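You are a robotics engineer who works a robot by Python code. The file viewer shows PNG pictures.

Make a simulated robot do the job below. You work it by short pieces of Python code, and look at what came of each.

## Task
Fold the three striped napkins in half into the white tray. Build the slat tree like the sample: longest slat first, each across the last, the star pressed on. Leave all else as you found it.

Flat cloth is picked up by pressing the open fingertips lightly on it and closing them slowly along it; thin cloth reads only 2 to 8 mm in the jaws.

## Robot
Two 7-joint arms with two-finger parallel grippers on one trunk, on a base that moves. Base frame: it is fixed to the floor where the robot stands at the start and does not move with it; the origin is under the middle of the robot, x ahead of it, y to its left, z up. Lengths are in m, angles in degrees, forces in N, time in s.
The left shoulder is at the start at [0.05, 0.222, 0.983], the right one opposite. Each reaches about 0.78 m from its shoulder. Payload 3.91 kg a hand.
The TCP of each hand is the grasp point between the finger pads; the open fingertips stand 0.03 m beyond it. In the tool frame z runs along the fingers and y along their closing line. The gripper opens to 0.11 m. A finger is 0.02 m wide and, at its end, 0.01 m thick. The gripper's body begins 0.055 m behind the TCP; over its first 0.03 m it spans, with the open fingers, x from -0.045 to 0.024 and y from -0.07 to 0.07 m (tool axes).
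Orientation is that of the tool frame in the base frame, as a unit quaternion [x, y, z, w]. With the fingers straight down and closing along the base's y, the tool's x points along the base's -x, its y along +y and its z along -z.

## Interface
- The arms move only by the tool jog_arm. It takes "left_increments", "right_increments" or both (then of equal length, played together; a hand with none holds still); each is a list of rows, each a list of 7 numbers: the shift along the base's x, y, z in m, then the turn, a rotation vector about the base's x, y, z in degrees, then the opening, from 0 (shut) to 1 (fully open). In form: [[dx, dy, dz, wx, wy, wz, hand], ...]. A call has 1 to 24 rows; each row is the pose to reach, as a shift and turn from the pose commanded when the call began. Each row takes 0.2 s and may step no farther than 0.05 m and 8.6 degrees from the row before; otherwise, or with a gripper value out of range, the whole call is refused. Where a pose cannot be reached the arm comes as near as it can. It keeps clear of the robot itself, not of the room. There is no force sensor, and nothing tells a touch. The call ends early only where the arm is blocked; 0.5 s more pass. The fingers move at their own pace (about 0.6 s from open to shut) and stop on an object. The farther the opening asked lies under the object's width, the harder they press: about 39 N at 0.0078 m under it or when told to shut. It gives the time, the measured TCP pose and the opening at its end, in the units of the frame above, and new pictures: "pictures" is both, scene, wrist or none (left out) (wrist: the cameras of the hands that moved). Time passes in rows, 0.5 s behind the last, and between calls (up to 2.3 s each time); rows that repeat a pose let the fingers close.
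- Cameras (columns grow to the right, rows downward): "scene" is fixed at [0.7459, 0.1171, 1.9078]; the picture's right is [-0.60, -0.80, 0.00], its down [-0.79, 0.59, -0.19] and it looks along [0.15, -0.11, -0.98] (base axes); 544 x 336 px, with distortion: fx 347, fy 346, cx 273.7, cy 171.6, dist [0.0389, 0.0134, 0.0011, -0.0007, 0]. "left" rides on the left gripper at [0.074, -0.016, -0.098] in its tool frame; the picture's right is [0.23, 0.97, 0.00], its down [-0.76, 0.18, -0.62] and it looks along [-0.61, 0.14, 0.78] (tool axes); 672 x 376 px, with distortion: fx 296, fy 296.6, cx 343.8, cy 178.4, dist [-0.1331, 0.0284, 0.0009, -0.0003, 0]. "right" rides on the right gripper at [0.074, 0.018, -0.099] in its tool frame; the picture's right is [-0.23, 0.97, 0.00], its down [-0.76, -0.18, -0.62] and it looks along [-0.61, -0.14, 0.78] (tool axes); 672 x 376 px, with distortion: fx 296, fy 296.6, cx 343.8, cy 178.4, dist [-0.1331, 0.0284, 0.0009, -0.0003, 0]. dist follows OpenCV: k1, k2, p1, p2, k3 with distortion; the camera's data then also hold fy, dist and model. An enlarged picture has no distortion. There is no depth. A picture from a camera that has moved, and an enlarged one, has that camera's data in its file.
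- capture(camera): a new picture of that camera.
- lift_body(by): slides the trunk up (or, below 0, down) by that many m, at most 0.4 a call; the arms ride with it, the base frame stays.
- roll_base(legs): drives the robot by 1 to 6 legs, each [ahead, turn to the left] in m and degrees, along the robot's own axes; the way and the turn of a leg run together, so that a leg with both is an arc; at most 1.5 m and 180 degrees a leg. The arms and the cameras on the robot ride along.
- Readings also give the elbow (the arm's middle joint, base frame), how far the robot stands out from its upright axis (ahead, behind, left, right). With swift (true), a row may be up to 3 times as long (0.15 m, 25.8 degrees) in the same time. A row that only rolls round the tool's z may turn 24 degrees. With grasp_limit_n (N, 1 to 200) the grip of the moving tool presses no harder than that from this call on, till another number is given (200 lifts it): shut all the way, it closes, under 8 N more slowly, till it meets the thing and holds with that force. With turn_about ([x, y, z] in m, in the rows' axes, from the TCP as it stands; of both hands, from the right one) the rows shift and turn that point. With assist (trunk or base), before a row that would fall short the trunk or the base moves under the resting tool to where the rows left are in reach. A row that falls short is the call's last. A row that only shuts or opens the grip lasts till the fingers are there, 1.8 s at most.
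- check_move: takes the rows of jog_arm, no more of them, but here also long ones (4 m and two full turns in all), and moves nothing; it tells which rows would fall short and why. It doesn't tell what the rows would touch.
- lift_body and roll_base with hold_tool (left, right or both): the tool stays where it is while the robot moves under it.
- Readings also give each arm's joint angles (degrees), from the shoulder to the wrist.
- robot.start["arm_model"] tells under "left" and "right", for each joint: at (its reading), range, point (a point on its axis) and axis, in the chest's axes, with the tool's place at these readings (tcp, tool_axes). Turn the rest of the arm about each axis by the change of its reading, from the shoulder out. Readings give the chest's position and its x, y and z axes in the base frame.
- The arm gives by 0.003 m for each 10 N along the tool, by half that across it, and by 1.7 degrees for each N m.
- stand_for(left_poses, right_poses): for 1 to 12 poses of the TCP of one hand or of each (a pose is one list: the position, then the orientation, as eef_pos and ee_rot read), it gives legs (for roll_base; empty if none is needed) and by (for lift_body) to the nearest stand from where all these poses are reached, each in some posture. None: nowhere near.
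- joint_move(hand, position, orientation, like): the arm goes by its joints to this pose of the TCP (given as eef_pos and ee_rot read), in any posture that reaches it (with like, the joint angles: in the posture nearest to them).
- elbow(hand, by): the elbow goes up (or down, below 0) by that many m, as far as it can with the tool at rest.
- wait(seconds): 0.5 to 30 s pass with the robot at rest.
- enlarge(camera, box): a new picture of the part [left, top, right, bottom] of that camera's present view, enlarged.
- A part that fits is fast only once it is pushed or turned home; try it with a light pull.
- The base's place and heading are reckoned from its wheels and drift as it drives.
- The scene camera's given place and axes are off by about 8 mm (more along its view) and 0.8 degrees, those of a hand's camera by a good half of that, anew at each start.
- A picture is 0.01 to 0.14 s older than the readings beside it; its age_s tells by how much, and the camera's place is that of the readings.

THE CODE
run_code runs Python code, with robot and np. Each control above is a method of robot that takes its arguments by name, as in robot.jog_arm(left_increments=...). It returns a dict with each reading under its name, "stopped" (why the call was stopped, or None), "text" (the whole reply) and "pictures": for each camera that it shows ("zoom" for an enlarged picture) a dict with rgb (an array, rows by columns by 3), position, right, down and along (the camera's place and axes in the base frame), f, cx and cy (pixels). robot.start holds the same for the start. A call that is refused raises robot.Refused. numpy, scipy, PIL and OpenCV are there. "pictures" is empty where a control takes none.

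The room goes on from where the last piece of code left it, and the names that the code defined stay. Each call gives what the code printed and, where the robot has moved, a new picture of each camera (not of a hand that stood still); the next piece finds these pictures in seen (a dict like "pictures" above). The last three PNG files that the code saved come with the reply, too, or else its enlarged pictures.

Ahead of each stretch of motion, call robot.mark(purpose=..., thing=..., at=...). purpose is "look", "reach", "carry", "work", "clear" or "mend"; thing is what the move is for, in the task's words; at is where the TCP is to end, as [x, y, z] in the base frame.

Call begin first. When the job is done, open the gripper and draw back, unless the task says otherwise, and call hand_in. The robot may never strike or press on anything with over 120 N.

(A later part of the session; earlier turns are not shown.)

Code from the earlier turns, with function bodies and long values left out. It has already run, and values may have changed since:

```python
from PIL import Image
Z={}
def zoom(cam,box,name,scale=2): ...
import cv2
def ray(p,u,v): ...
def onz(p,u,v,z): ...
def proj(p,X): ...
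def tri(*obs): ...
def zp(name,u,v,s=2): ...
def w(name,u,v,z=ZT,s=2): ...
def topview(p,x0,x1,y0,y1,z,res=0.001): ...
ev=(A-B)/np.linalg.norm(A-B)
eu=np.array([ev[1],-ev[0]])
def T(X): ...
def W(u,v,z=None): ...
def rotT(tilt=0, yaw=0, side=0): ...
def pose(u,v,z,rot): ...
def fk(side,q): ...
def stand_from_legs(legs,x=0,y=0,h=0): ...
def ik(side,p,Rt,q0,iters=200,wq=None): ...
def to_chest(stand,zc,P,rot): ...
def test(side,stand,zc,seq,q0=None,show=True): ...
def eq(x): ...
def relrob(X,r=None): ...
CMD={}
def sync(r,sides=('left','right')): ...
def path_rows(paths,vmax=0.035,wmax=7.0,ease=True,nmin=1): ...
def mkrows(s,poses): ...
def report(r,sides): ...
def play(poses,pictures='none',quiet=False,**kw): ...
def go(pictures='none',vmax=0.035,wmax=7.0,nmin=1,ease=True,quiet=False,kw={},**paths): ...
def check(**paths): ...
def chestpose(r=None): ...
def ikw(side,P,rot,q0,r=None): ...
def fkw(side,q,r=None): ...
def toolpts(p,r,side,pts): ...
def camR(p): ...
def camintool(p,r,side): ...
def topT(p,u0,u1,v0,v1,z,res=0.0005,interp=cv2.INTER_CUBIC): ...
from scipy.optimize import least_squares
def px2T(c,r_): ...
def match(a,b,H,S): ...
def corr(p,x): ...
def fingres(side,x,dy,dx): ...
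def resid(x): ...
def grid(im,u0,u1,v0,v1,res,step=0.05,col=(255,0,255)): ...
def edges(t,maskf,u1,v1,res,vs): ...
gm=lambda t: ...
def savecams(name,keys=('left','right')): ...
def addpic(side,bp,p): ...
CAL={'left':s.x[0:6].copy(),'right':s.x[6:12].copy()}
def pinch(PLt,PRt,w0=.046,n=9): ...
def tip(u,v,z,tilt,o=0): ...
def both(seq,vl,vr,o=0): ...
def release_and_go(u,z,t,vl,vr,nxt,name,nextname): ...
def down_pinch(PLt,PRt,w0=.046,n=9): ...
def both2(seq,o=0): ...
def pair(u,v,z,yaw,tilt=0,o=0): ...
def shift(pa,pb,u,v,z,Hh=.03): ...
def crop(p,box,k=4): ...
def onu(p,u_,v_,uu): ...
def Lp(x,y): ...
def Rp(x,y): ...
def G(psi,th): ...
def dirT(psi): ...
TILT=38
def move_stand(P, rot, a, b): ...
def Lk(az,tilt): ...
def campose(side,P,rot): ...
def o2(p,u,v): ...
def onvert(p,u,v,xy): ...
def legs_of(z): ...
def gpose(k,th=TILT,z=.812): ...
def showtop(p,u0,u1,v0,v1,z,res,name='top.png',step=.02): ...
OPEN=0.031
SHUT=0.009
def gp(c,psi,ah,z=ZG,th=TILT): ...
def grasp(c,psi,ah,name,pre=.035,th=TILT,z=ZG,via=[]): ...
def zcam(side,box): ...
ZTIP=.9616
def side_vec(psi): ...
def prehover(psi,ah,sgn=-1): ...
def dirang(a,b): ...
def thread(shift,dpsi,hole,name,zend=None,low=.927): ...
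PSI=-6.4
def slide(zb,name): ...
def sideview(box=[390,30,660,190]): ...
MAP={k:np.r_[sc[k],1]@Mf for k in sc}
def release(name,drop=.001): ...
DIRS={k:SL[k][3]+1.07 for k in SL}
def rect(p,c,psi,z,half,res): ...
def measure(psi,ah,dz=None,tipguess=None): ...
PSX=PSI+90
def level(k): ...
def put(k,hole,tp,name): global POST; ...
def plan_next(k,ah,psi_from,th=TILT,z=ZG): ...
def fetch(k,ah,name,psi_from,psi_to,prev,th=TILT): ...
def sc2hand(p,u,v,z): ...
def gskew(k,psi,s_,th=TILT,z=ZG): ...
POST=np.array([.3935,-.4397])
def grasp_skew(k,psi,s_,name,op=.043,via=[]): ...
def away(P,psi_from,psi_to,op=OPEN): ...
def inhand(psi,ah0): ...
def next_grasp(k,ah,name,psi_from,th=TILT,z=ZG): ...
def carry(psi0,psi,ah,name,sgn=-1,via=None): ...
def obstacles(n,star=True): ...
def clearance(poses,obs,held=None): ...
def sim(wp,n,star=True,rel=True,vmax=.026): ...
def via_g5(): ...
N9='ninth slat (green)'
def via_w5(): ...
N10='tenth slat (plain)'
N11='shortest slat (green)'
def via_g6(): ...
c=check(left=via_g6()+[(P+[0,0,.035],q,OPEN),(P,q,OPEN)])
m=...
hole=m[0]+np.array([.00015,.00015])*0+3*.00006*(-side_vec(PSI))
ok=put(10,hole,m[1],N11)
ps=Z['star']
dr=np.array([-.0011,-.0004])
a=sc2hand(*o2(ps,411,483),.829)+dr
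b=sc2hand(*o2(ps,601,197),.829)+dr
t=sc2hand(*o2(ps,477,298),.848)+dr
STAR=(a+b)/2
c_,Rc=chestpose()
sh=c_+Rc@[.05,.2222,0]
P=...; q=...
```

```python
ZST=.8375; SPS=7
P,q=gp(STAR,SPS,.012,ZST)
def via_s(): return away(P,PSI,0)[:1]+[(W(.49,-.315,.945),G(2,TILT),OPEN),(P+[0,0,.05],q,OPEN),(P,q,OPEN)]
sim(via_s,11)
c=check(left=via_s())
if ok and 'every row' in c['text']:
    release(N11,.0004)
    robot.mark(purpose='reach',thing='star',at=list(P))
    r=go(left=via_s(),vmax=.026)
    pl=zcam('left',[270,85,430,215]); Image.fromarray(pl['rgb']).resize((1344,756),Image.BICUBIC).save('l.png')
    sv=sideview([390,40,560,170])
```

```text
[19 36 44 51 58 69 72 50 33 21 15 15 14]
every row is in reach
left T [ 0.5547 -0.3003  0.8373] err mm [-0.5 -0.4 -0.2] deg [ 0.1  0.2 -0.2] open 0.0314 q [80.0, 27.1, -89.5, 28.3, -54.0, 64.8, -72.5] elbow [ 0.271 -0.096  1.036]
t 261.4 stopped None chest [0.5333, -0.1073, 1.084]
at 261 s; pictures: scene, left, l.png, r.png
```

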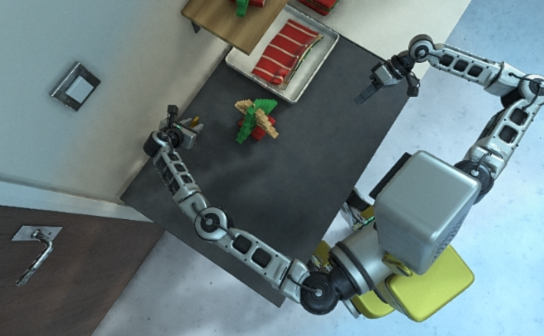

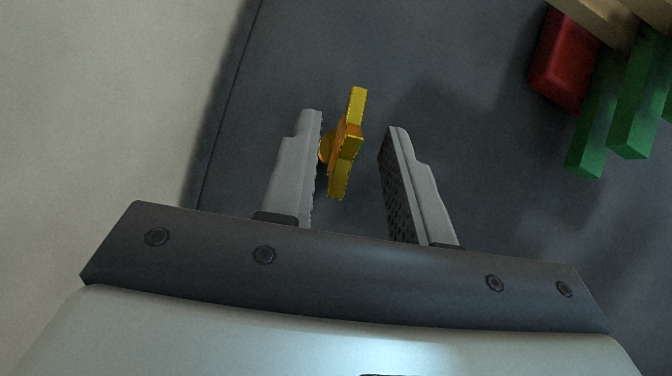

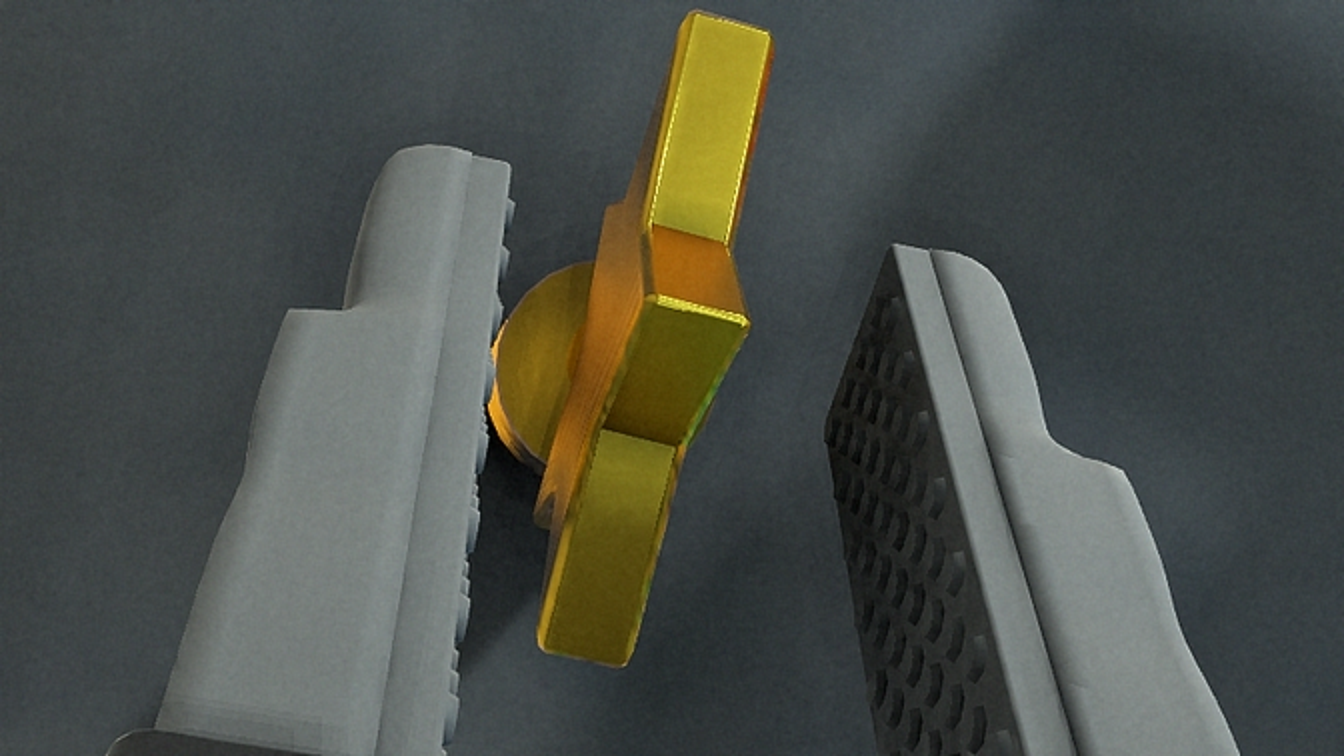

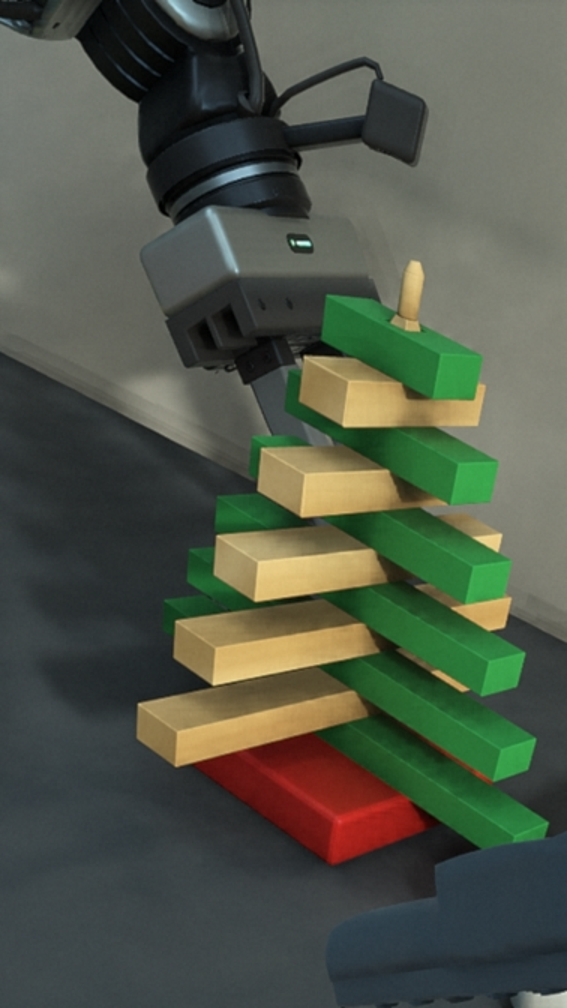

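```python
TC=T(CMD['left'][0])
def relh(X,psi=SPS): d=T(X)[:2]-TC[:2]; return np.round([-(d@dirT(psi))*1000,(d@side_vec(psi))*1000],2)
print('top',relh(onz(*o2(pl,698,310),.848)),'arms',relh(onz(*o2(pl,731,21),.829)),relh(onz(*o2(pl,583,657),.829)),'notches',relh(onz(*o2(pl,690,236),.829)),relh(onz(*o2(pl,641,437),.829)))
print('span',np.linalg.norm(onz(*o2(pl,731,21),.829)-onz(*o2(pl,583,657),.829)))
print('finger tips',relh(onz(*o2(pl,511,162),TC[2]-.0175)),relh(onz(*o2(pl,894,243),TC[2]-.0175)))
cs=np.array([relh(onz(*o2(pl,*qq),.7955)) for qq in((592,263),(560,271),(525,296),(503,335),(497,375),(505,415),(525,447),(547,464))])
f=least_squares(lambda x:np.linalg.norm(cs-x[:2],axis=1)-x[2],[12,0,10]); print('socket',f.x)
```

```text
top [11.78  2.37] arms [37.71  0.62] [-13.65   3.52] notches [20.4  0.9] [4.12 1.99]
span 0.051449517536633634
finger tips [25.24 15.36] [ 25.15 -17.99]
socket [12.318   1.651  10.8419]
at 261 s; pictures: none, as the robot has not moved
```

```python
P0,q,_=CMD['left']; P=P0+np.r_[(side_vec(SPS)[0]*eu+side_vec(SPS)[1]*ev)*.003,0]
robot.mark(purpose='reach',thing='star',at=list(P))
r=play(dict(left=[(P,q,o) for o in(.026,.021,.016,.012,.008,.004,0,0)]))
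plg=zcam('left',[270,85,430,215]); Image.fromarray(plg['rgb']).resize((1344,756),Image.BICUBIC).save('l.png'); TCg=T(CMD['left'][0])
```

```text
left T [ 0.5575 -0.2994  0.837 ] err mm [-0.8  0.1 -0.5] deg [ 0.1  0.2 -0.2] open 0.0078 q [79.9, 25.7, -89.2, 25.1, -53.7, 66.0, -74.0] elbow [ 0.271 -0.103  1.036]
t 268.7 stopped None chest [0.5333, -0.1072, 1.084]
at 269 s; pictures: scene, left, l.png
```

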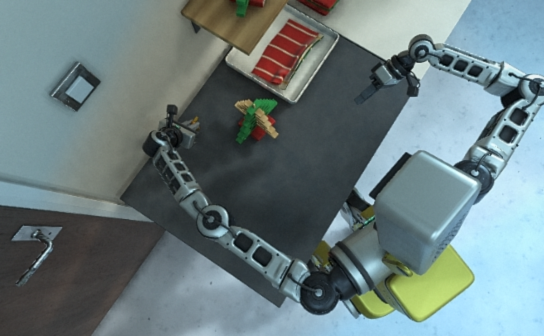

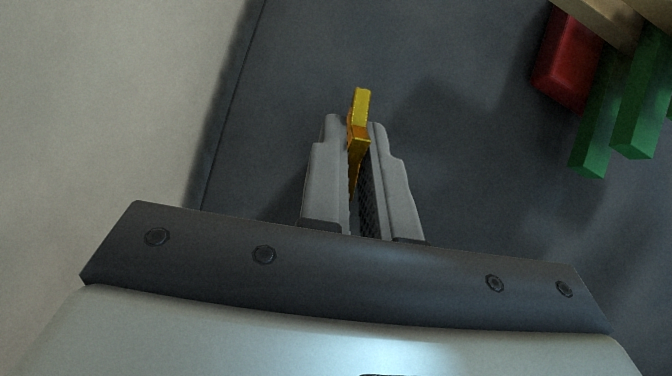

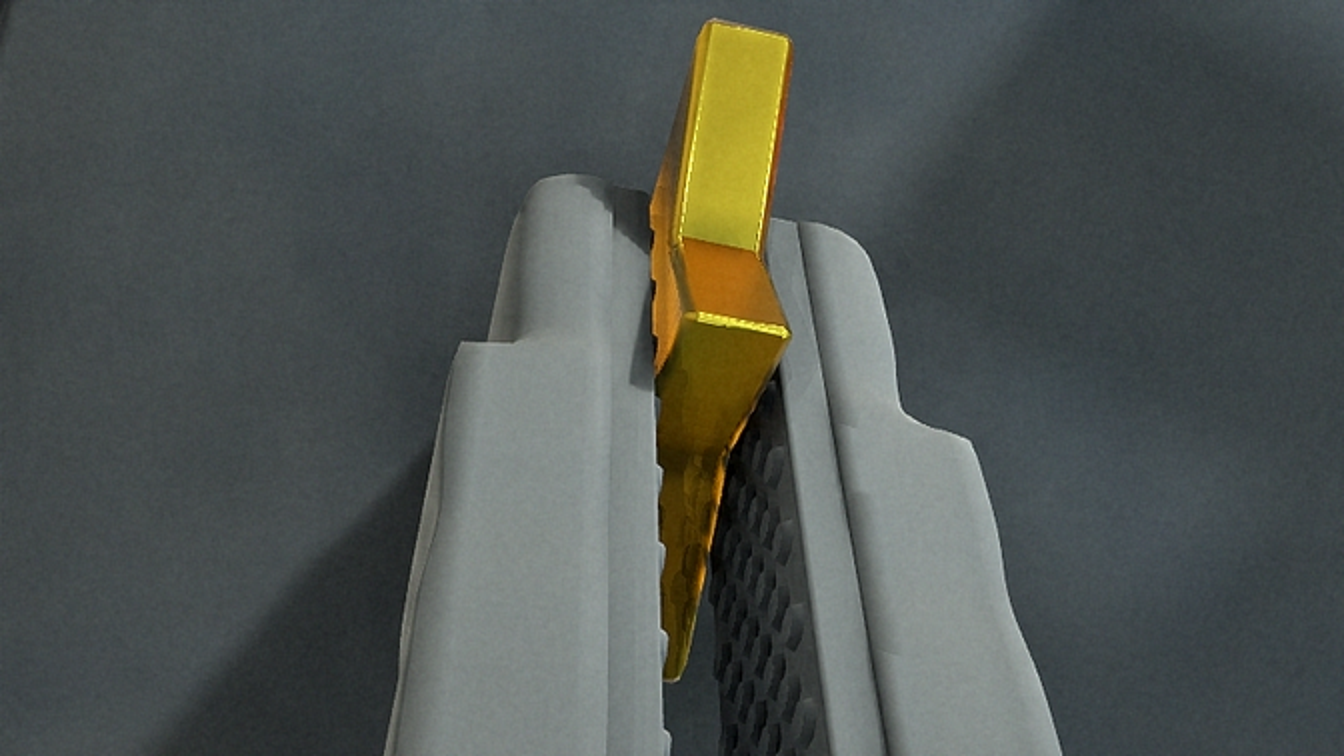

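```python
DZ=.057; SHUT=0.0
P0,q0,_=CMD['left']; P,q=prehover(PSI,.012,-1)
via=[(W(.50,-.31,.97),G(3,TILT),SHUT),(W(.42,-.35,1.025),G(-3,TILT),SHUT)]
sim([(P0+[0,0,.035],q0,SHUT)]+via+[(P,q,SHUT),gp(POST,PSI,.012,ZTIP+DZ+.005)+(SHUT,)],11,star=False,rel=False,vmax=.035)
r=carry(SPS,PSI,.012,'star',-1,via=via)
pl=zcam('left',[255,55,415,185]); Image.fromarray(pl['rgb']).resize((1344,756),Image.BICUBIC).save('l.png')
prs=zcam('right',[505,60,645,160]); Image.fromarray(prs['rgb']).resize((1344,756),Image.BICUBIC).save('r.png')
```

```text
[125 130 124 111 100  88  78  73  63  53  39  35]
left T [ 0.3713 -0.3909  1.0303] err mm [-0.6 -0.2 -0.3] deg [-0.1  0.2  0. ] open 0.0078 q [104.3, 41.9, -92.5, 87.5, -59.9, 64.5, -32.7] elbow [ 0.255 -0.02   1.139]
t 271.3 stopped None chest [0.5333, -0.1073, 1.082]
at 271 s; pictures: scene, left, l.png, r.png
```

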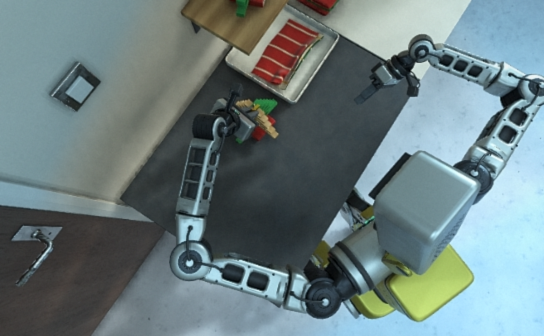

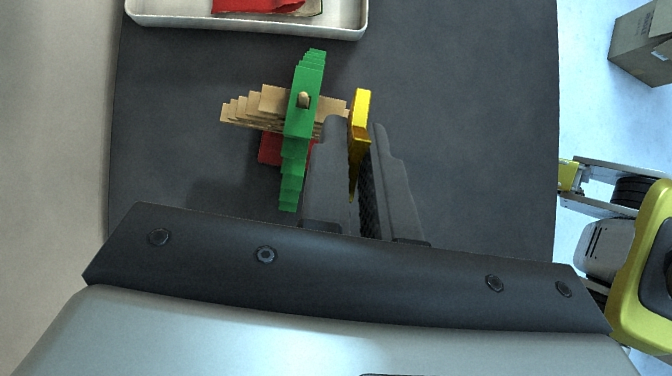

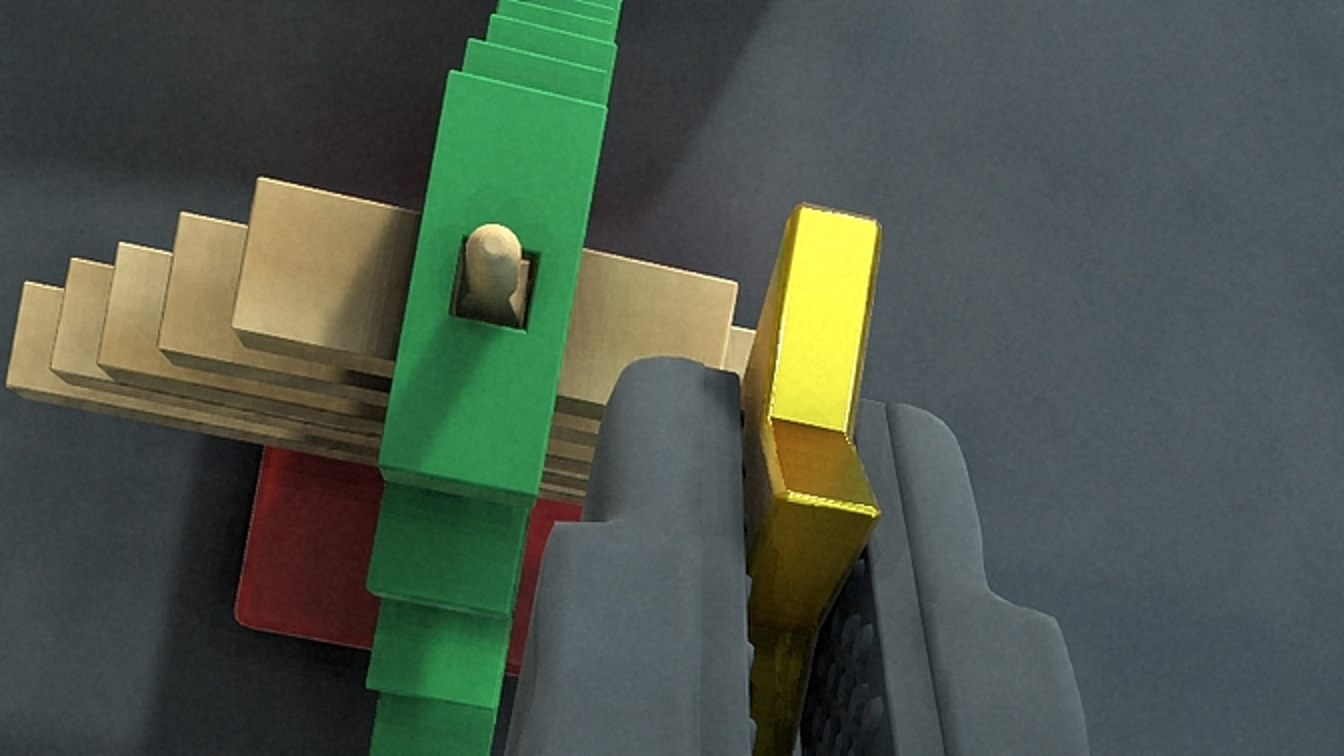

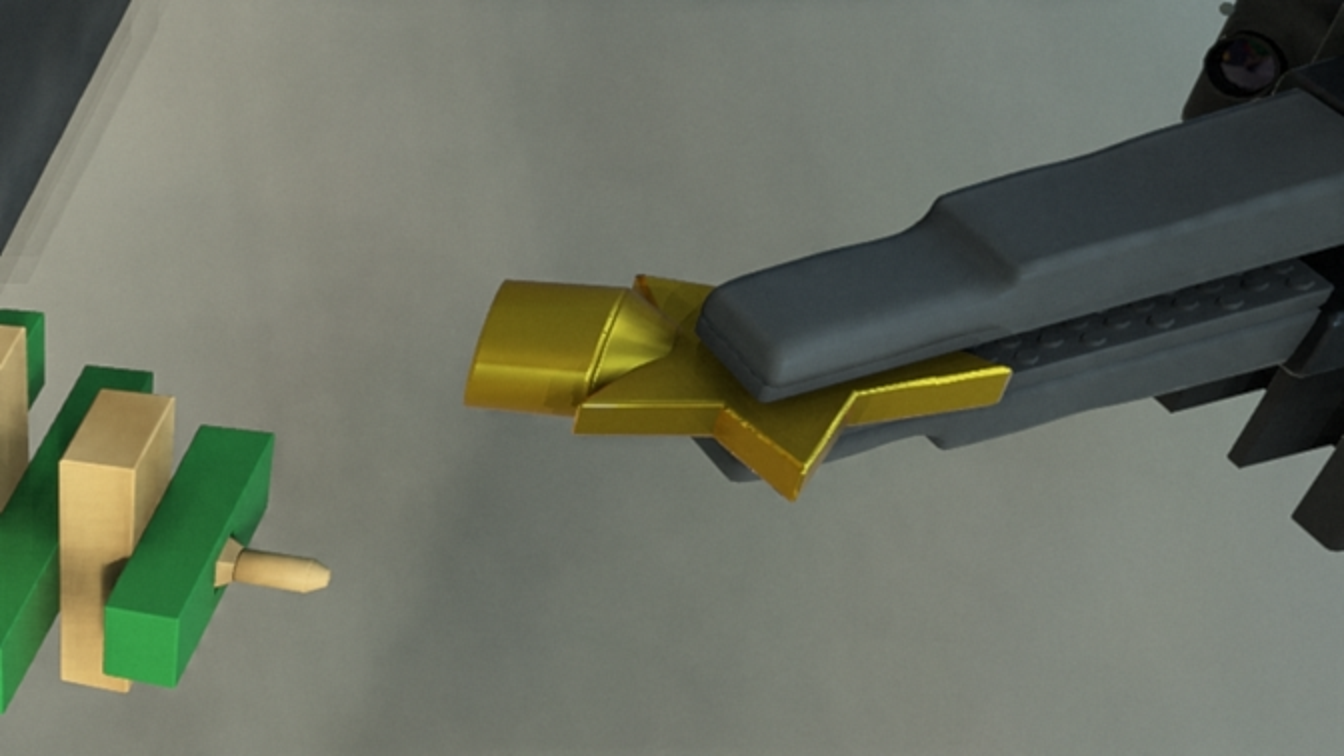

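```python
X,res=tri(o2(pl,832,503),o2(prs,1007,385)); stop=T(X); print('star top',stop,res)
X2,res=tri(o2(pl,494,246),o2(prs,329,577)); ptip=T(X2); print('peg tip',ptip,res,T(onz(*o2(pl,494,246),ZTIP)))
X3,res=tri(o2(pl,842,211),o2(prs,803,480)); print('arm tip',T(X3),res,'-> axis',T(X3)[:2]+dirT(PSI)*.0257)
a,b=onvert(prs,503,281,X[:2]),onvert(prs,465,404,X[:2]); c,d=onvert(prs,624,290,X[:2]),onvert(prs,585,414,X[:2])
print('socket bottom',T((a+b)/2),np.linalg.norm(a-b),'socket top',T((c+d)/2))
print('TCP',T(CMD['left'][0]))
```

```text
star top [ 0.3692 -0.4026  1.0392] [0.0003, 0.0003]
peg tip [ 0.3941 -0.439   0.9617] [0.0002, 0.0002] [ 0.3942 -0.4391  0.9616]
arm tip [ 0.3657 -0.4284  1.0206] [0.0008, 0.0008] -> axis [ 0.3686 -0.4028]
socket bottom [ 0.3692 -0.403   0.9728] 0.02099251339027796 socket top [ 0.3691 -0.4028  0.9897]
TCP [ 0.372  -0.3909  1.0306]
at 271 s; pictures: none, as the robot has not moved
```

```python
DZ=.0578
r=thread(np.array([.0252,-.0361]),0,np.array([.369,-.4029]),'star',zend=.946,low=.953)
def starview():
    p=zcam('right',[490,85,610,160]); Image.fromarray(p['rgb']).resize((1344,756),Image.BICUBIC).save('r.png'); return p
v1=starview()
```

```text
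left T [ 0.397  -0.4268  1.0107] err mm [-0.3  0.1 -0.1] deg [-0.3  0.1 -0. ] open 0.0078 q [101.7, 33.8, -94.1, 76.8, -59.1, 62.9, -36.9] elbow [ 0.266 -0.061  1.134]
t 273.1 stopped None chest [0.5333, -0.1072, 1.0832]
at 273 s; pictures: scene, left, r.png
```

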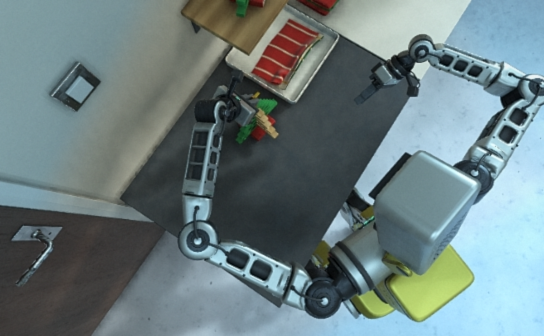

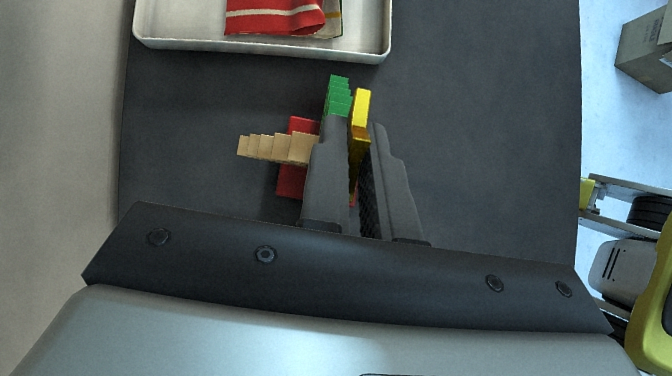

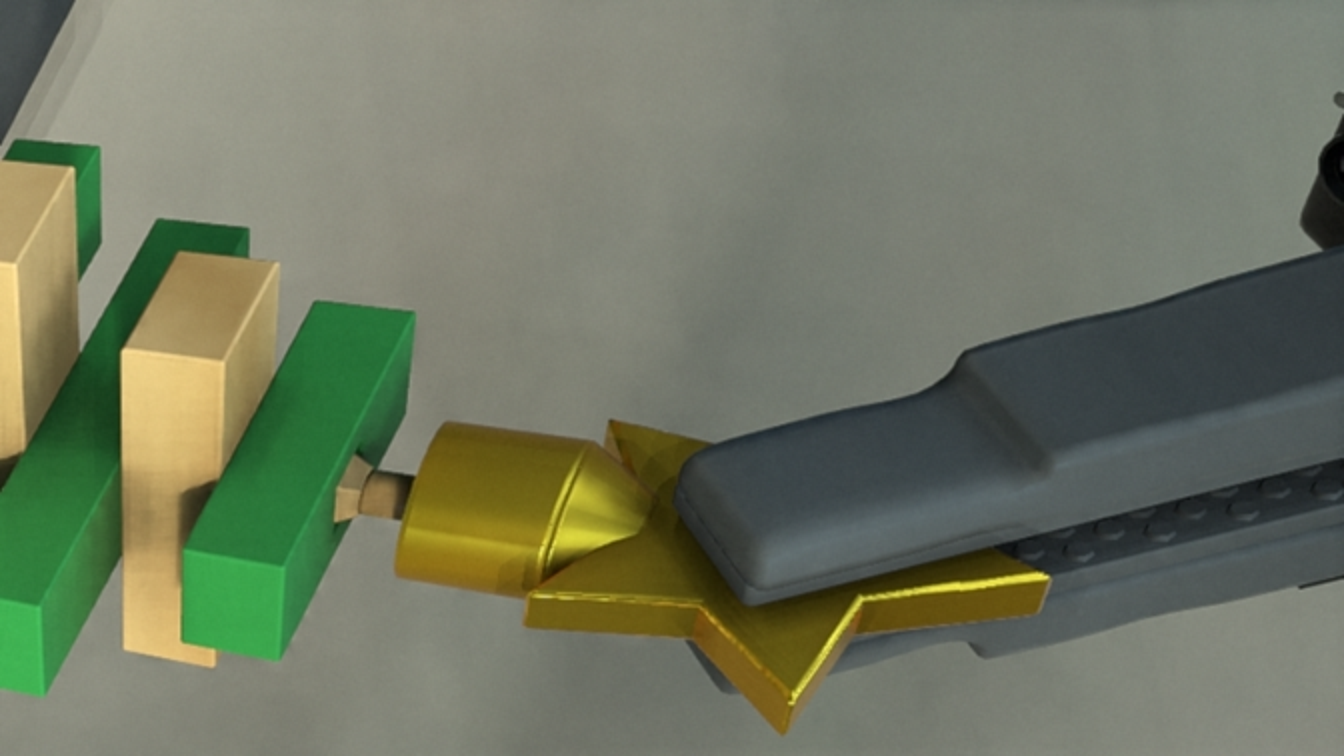

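```python
Pst,qst,_=CMD['left']
def starz(zs,purpose='work'):
    robot.mark(purpose=purpose,thing='star',at=[Pst[0],Pst[1],zs[-1]+DZ])
    r=play(dict(left=[(np.r_[Pst[:2],z+DZ],qst,0) for z in zs])); print('socket bottom by reading',round(r['left_eef_pos'][2]-DZ,4)); return r
r=starz([.950,.9475,.9455,.944,.9425,.9425])
v2=starview()
```

```text
left T [ 0.3967 -0.4269  1.0037] err mm [-0.5 -0.   3.4] deg [-0.3  0.  -0. ] open 0.0078 q [100.9, 34.1, -94.2, 77.3, -59.6, 62.0, -37.1] elbow [ 0.267 -0.061  1.13 ]
t 274.4 stopped None chest [0.5329, -0.1073, 1.0832]
socket bottom by reading 0.9459
at 274 s; pictures: scene, left, r.png
```

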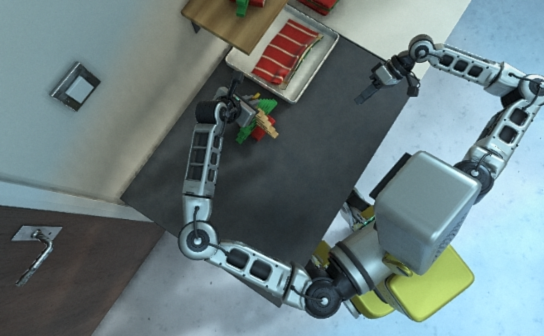

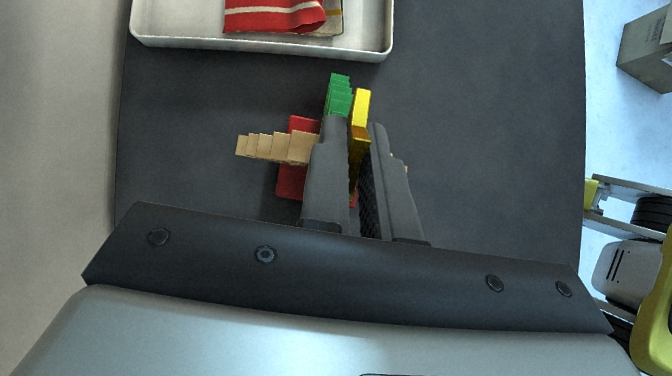

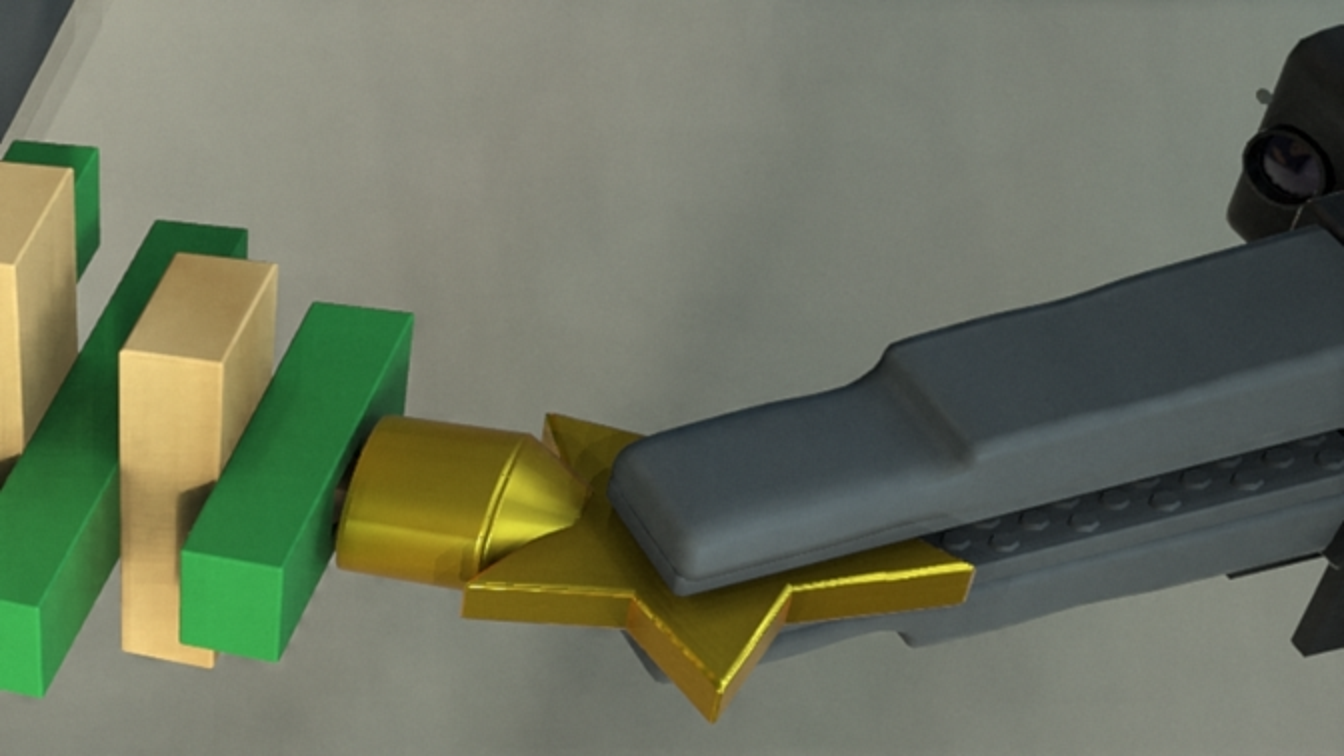

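```python
r=starz([.941,.9395,.9385,.9385])
v3=starview()
def mv(pa,pb,box):
    a=pa['rgb'][box[1]//2:box[3]//2,box[0]//2:box[2]//2].astype('f4'); b=pb['rgb'].astype('f4')
    m=cv2.matchTemplate(b,a,cv2.TM_CCOEFF_NORMED); _,sc,_,(x,y)=cv2.minMaxLoc(m)
    dx=(m[y,x-1]-m[y,x+1])/(2*(m[y,x-1]-2*m[y,x]+m[y,x+1])); dy=(m[y-1,x]-m[y+1,x])/(2*(m[y-1,x]-2*m[y,x]+m[y+1,x]))
    cx,cy=(box[0]+box[2])/2,(box[1]+box[3])/2
    A_=onvert(pa,cx,cy,W(*POST)); B_=onvert(pb,cx+2*(x+dx-box[0]//2),cy+2*(y+dy-box[1]//2),W(*POST)); return ((B_-A_)*1000).round(2),round(sc,3)
BS=(440,400,600,630); BT=(110,240,300,680)
print('star',mv(v2,v3,BS),'tree',mv(v2,v3,BT))
```

```text
left T [ 0.3967 -0.4267  1.0036] err mm [-0.6  0.1  7.3] deg [-0.5 -0.2  0. ] open 0.008 q [100.7, 34.2, -94.1, 77.4, -59.6, 61.8, -37.3] elbow [ 0.267 -0.059  1.13 ]
t 275.3 stopped None chest [0.5325, -0.1073, 1.0832]
socket bottom by reading 0.9458
star (array([-0.14,  0.1 , -0.04]), 0.989) tree (array([-0.12,  0.08, -0.03]), 0.998)
at 275 s; pictures: scene, r.png
```

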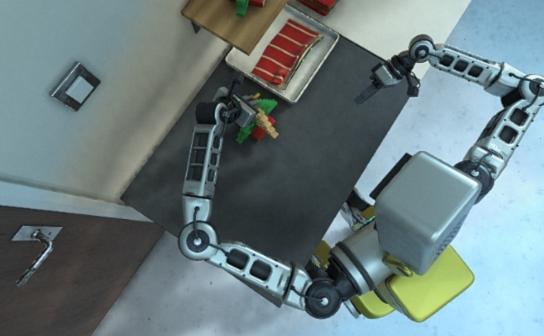

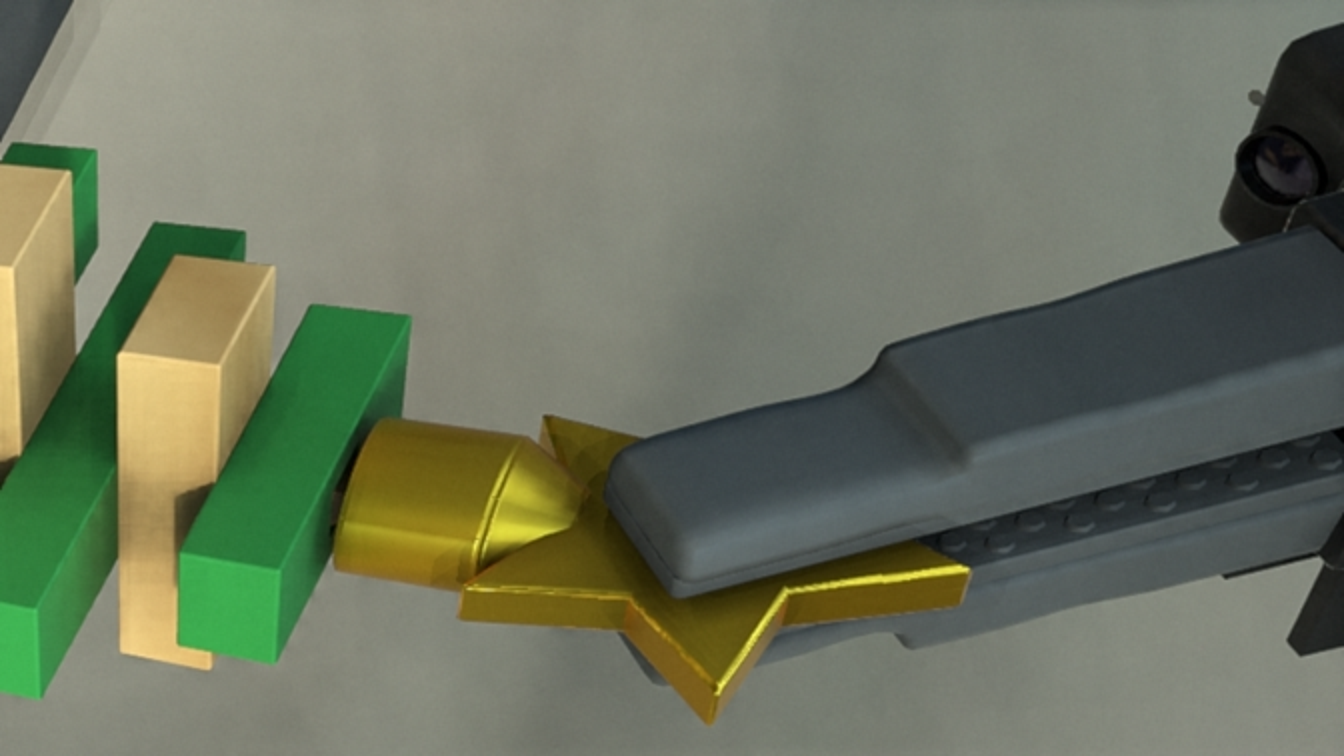

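```python
r=starz([.942,.9455,.947,.9487])
v4=starview()
print('star',mv(v3,v4,BS),'tree',mv(v3,v4,BT))
```

```text
left T [ 0.3968 -0.4273  1.0073] err mm [-0.3 -0.4  0.8] deg [-0.3  0.  -0. ] open 0.0078 q [101.1, 33.9, -93.9, 77.1, -59.5, 62.5, -36.9] elbow [ 0.267 -0.062  1.132]
t 276.7 stopped None chest [0.5333, -0.1072, 1.0832]
socket bottom by reading 0.9495
star (array([ 0.38, -0.26,  3.69]), 0.987) tree (array([ 0.16, -0.11, -0.24]), 0.996)
at 277 s; pictures: scene, left, r.png
```

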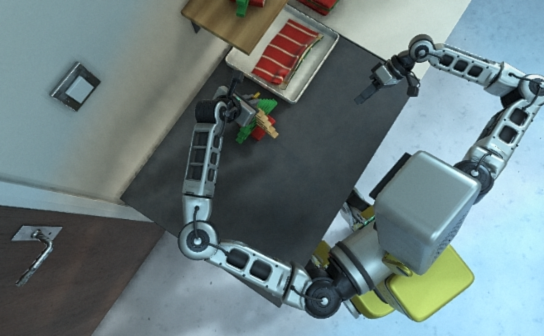

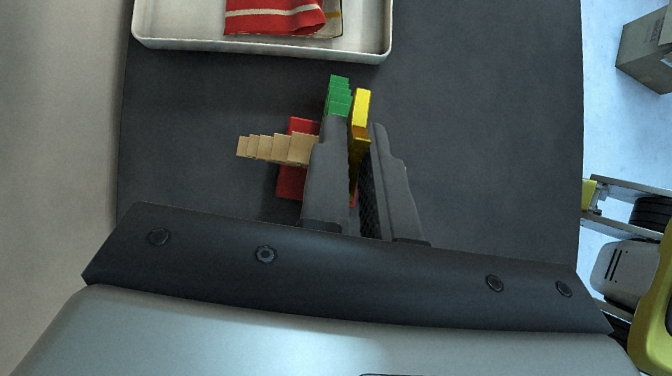

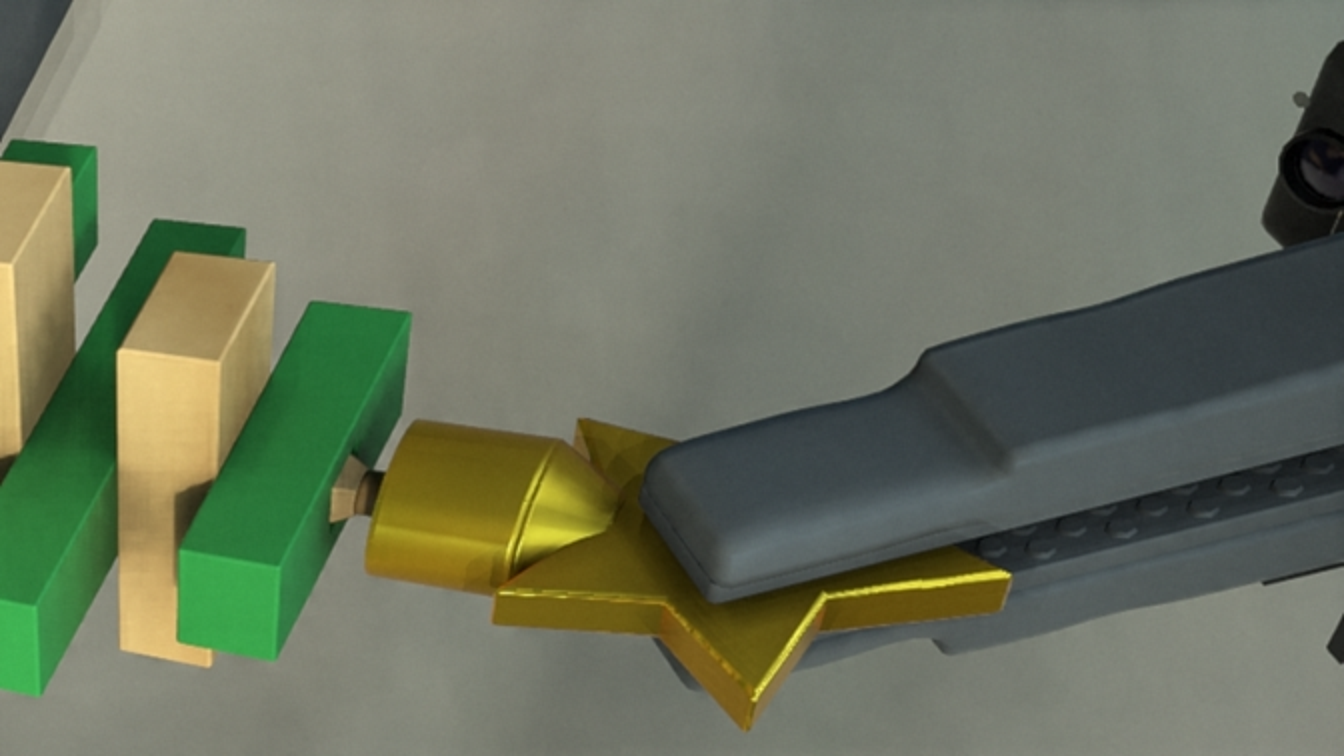

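```python
pS=corr(Z['smp'],CAL['left'])
G_={10:[(929,479),(983,495),(972,568),(918,551)],8:[(869,414),(925,430),(912,504),(854,487)],6:[(806,344),(864,361),(851,436),(790,418)],4:[(739,269),(798,287),(782,363),(720,344)],2:[(666,188),(727,206),(710,286),(645,266)],0:[None,(650,120),(631,200),(565,180)]}
Wd_={1:[(261,692),(302,674),(349,690)],3:[(374,683),(420,663),(470,680)],5:[(487,673),(540,652),(591,669)],7:[(601,663),(662,641),(714,658)],9:[(718,652),(785,629),(837,647)]}
def mres(x,sg):
    c=x[:2]; z0,ps,L0,dL,wd=x[2:7]; out=[]
    for k,pts in G_.items():
        for qq,(b,zz) in zip(pts,((1,0),(1,1),(-1,1),(-1,0))):
            if qq: out+=list(proj(pS,W(*(c+dirT(ps)*(L0-dL*k)/2+side_vec(ps)*b*wd/2),z0+.013*(k+zz)))-np.array(o2(pS,*qq)[1:]))
    for k,pts in Wd_.items():
        for qq,(b,zz) in zip(pts,((-1,0),(1,0),(1,1))):
            out+=list(proj(pS,W(*(c-side_vec(ps)*(L0-dL*k)/2+dirT(ps)*b*wd/2),z0+.013*(k+zz)))-np.array(o2(pS,*qq)[1:]))
    return np.array(out)
f=least_squares(mres,[.52,-.65,1.14,20,.188,.0137,.0197],args=(1,),x_scale=[.01,.01,.01,3,.01,.001,.001]); print(f.x,np.sqrt(np.mean(f.fun**2)))
ztop=f.x[2]+.143
X=onvert(pS,1207,601,W(*f.x[:2])); print('sample star top above top slat',X[2]-ztop,T(X))
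for nm,p_ in(('v1',v1),('v3',v3),('v4',v4)):
    qq={'v1':(1047,593),'v3':(968,586),'v4':(1010,592)}[nm]
    print(nm,'star top',onvert(p_,*qq,W(*POST))[2])
print('own top slat',[onvert(v3,*qq,W(*(POST-dirT(PSI)*.0255+side_vec(PSI)*b)))[2] for qq,b in(((279,570),-.0098),((275,662),.0098))])
```

```text
[ 0.5282 -0.6595  1.1427 20.237   0.1862  0.0137  0.0195] 0.8483729493254395
sample star top above top slat 0.06352545801972287 [ 0.5369 -0.6447  1.3492]
v1 star top 1.0198429760720056
v3 star top 1.012959050362404
v4 star top 1.0167664733071073
own top slat [np.float64(0.9442268877230157), np.float64(0.9444371631086526)]
at 277 s; pictures: none, as the robot has not moved
```

```python
c=f.x[:2]; ps_=f.x[3]
X=onvert(pS,1161,665,W(*c)); print('top',X[2]-ztop,T(X)[:2]-c)
X=onvert(pS,1206,601,W(*(c+dirT(ps_)*.0257))); print('arm',X[2]-ztop,T(X)[:2]-(c+dirT(ps_)*.0257))
X=onvert(pS,1012,575,W(*(c+dirT(ps_)*.016))); print('leg',X[2]-ztop,T(X)[:2]-(c+dirT(ps_)*.016))
zt_own=.9443
print('own top',onvert(v3,968,586,W(*POST))[2]-zt_own,'arm',onvert(v3,714,705,W(*(POST-dirT(PSI)*.0257)))[2]-zt_own,'leg',onvert(v3,461,604,W(*(POST-dirT(PSI)*.016)))[2]-zt_own)
Image.fromarray(Z['smp']['rgb'][230:360,400:630]).resize((1380,780),Image.BICUBIC).save('c.png')
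```

```text
top 0.06639047724091496 [0.0003 0.0004]
arm 0.047426794515716075 [0.0004 0.0006]
leg 0.016715938372080963 [-0.0005 -0.0008]
own top 0.06865905036240394 arm 0.049677081177584737 leg 0.019386697495425542
at 277 s; pictures: c.png
```

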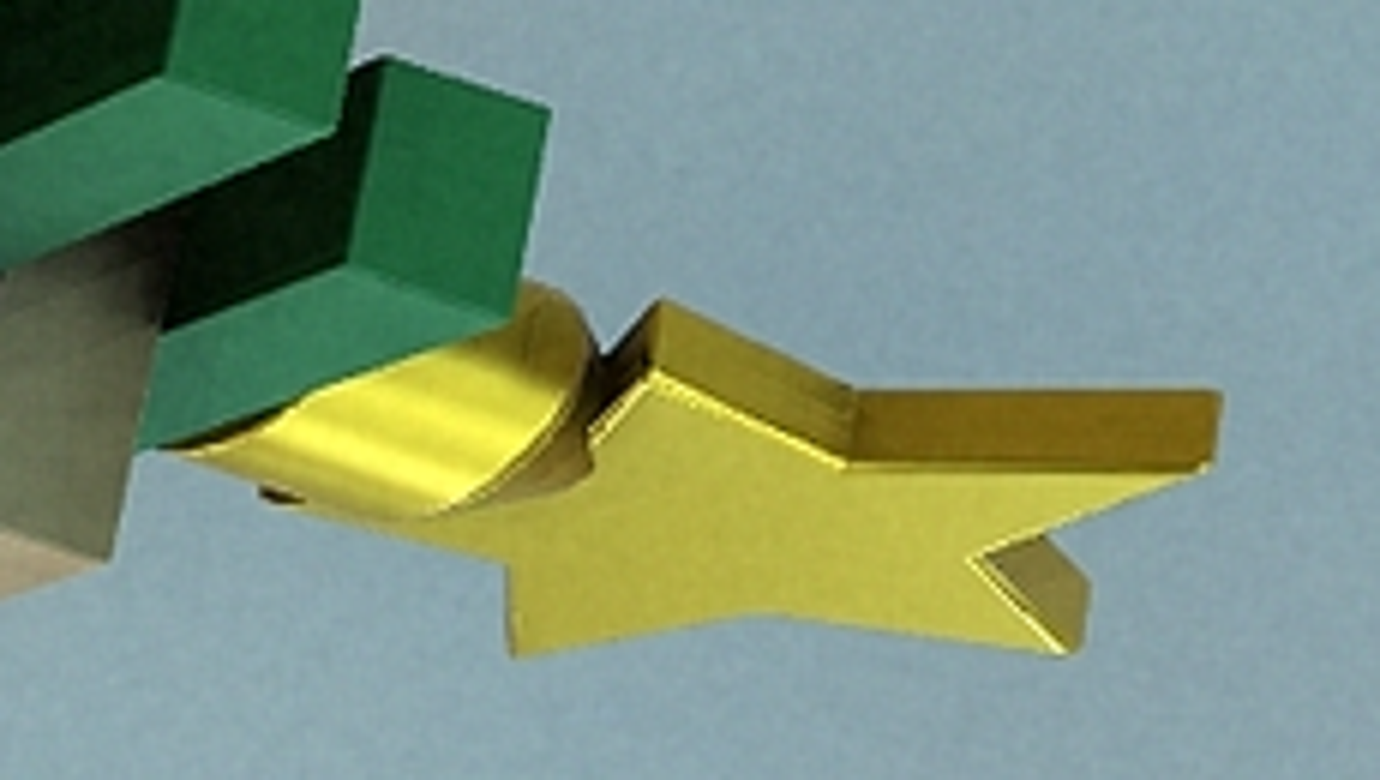

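```python
r=starz([.953,.960,.965,.965,.960,.955,.9525],'mend')
r=starz([.9505,.949],'work')
v5=starview(); print('star',mv(v3,v5,BS),'tree',mv(v3,v5,BT))
```

```text
left T [ 0.3972 -0.4273  1.0107] err mm [ 0.1 -0.2  0.4] deg [-0.3  0.1  0. ] open 0.0078 q [101.3, 33.7, -93.5, 76.6, -59.5, 63.2, -36.9] elbow [ 0.267 -0.062  1.132]
t 278.5 stopped None chest [0.5332, -0.1073, 1.0832]
socket bottom by reading 0.9529
left T [ 0.3965 -0.4267  1.0067] err mm [-0.8  0.1 -0.1] deg [-0.3  0.1  0. ] open 0.0078 q [100.9, 34.0, -93.6, 77.2, -59.8, 62.7, -36.8] elbow [ 0.267 -0.061  1.131]
t 279.2 stopped None chest [0.5333, -0.1072, 1.0832]
socket bottom by reading 0.9489
star (array([-0.26,  0.17,  3.28]), 0.984) tree (array([ 0.  , -0.  ,  0.09]), 0.995)
at 279 s; pictures: scene, r.png
```

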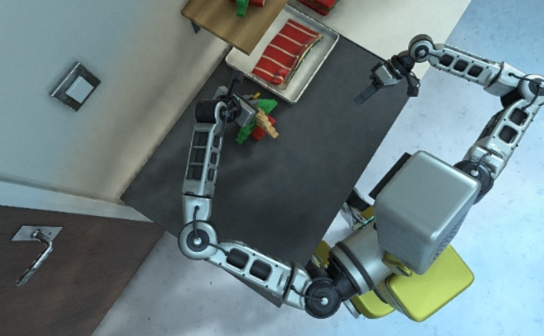

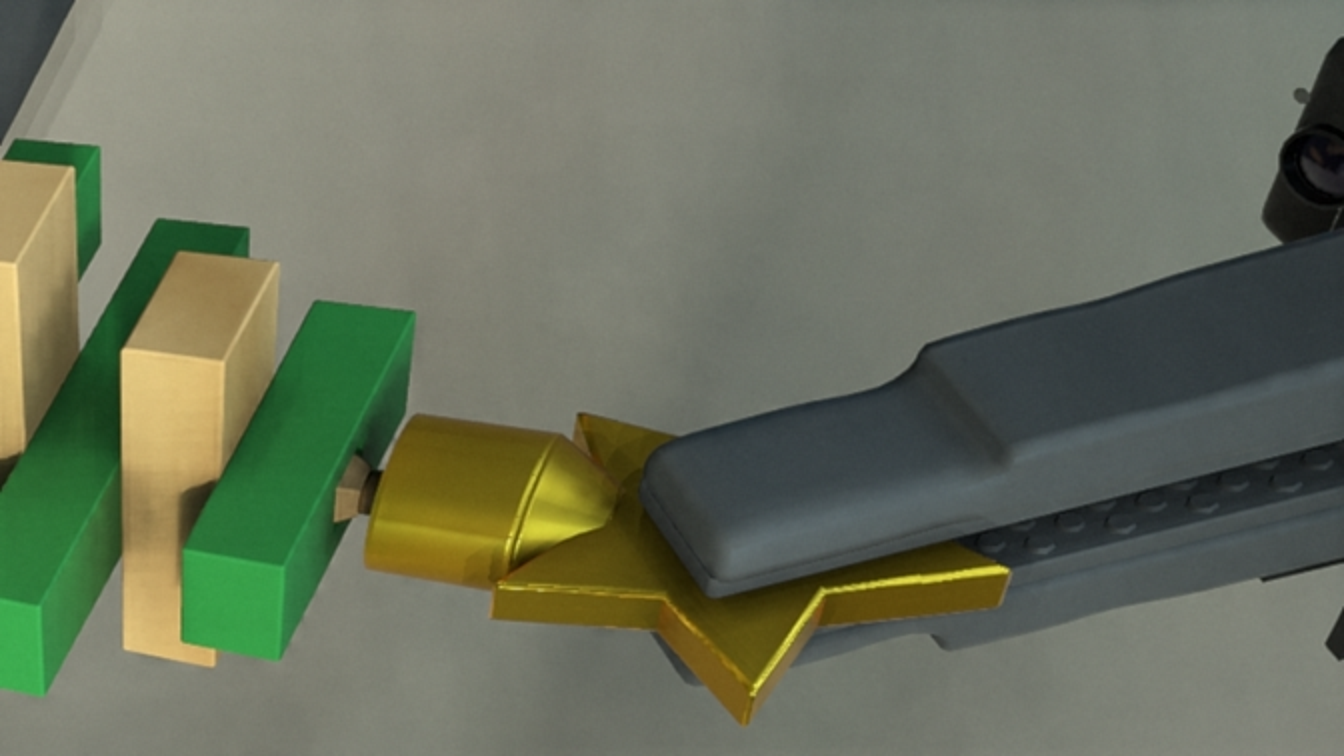

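```python
r=starz([.9475,.9463])
v6=starview(); print('star',mv(v3,v6,BS),'tree',mv(v3,v6,BT))
pzz=zcam('right',[510,105,560,145]); Image.fromarray(pzz['rgb']).resize((1344,756),Image.BICUBIC).save('c.png')
```

```text
left T [ 0.3966 -0.4268  1.0046] err mm [-0.7 -0.   0.5] deg [-0.3  0.1  0. ] open 0.0078 q [100.7, 34.1, -93.6, 77.3, -59.9, 62.5, -36.9] elbow [ 0.267 -0.061  1.13 ]
t 279.8 stopped None chest [0.5332, -0.1073, 1.0832]
socket bottom by reading 0.9468
star (array([-0.31,  0.21,  1.68]), 0.986) tree (array([-0.05,  0.03,  0.11]), 0.995)
at 280 s; pictures: scene, r.png, c.png
```

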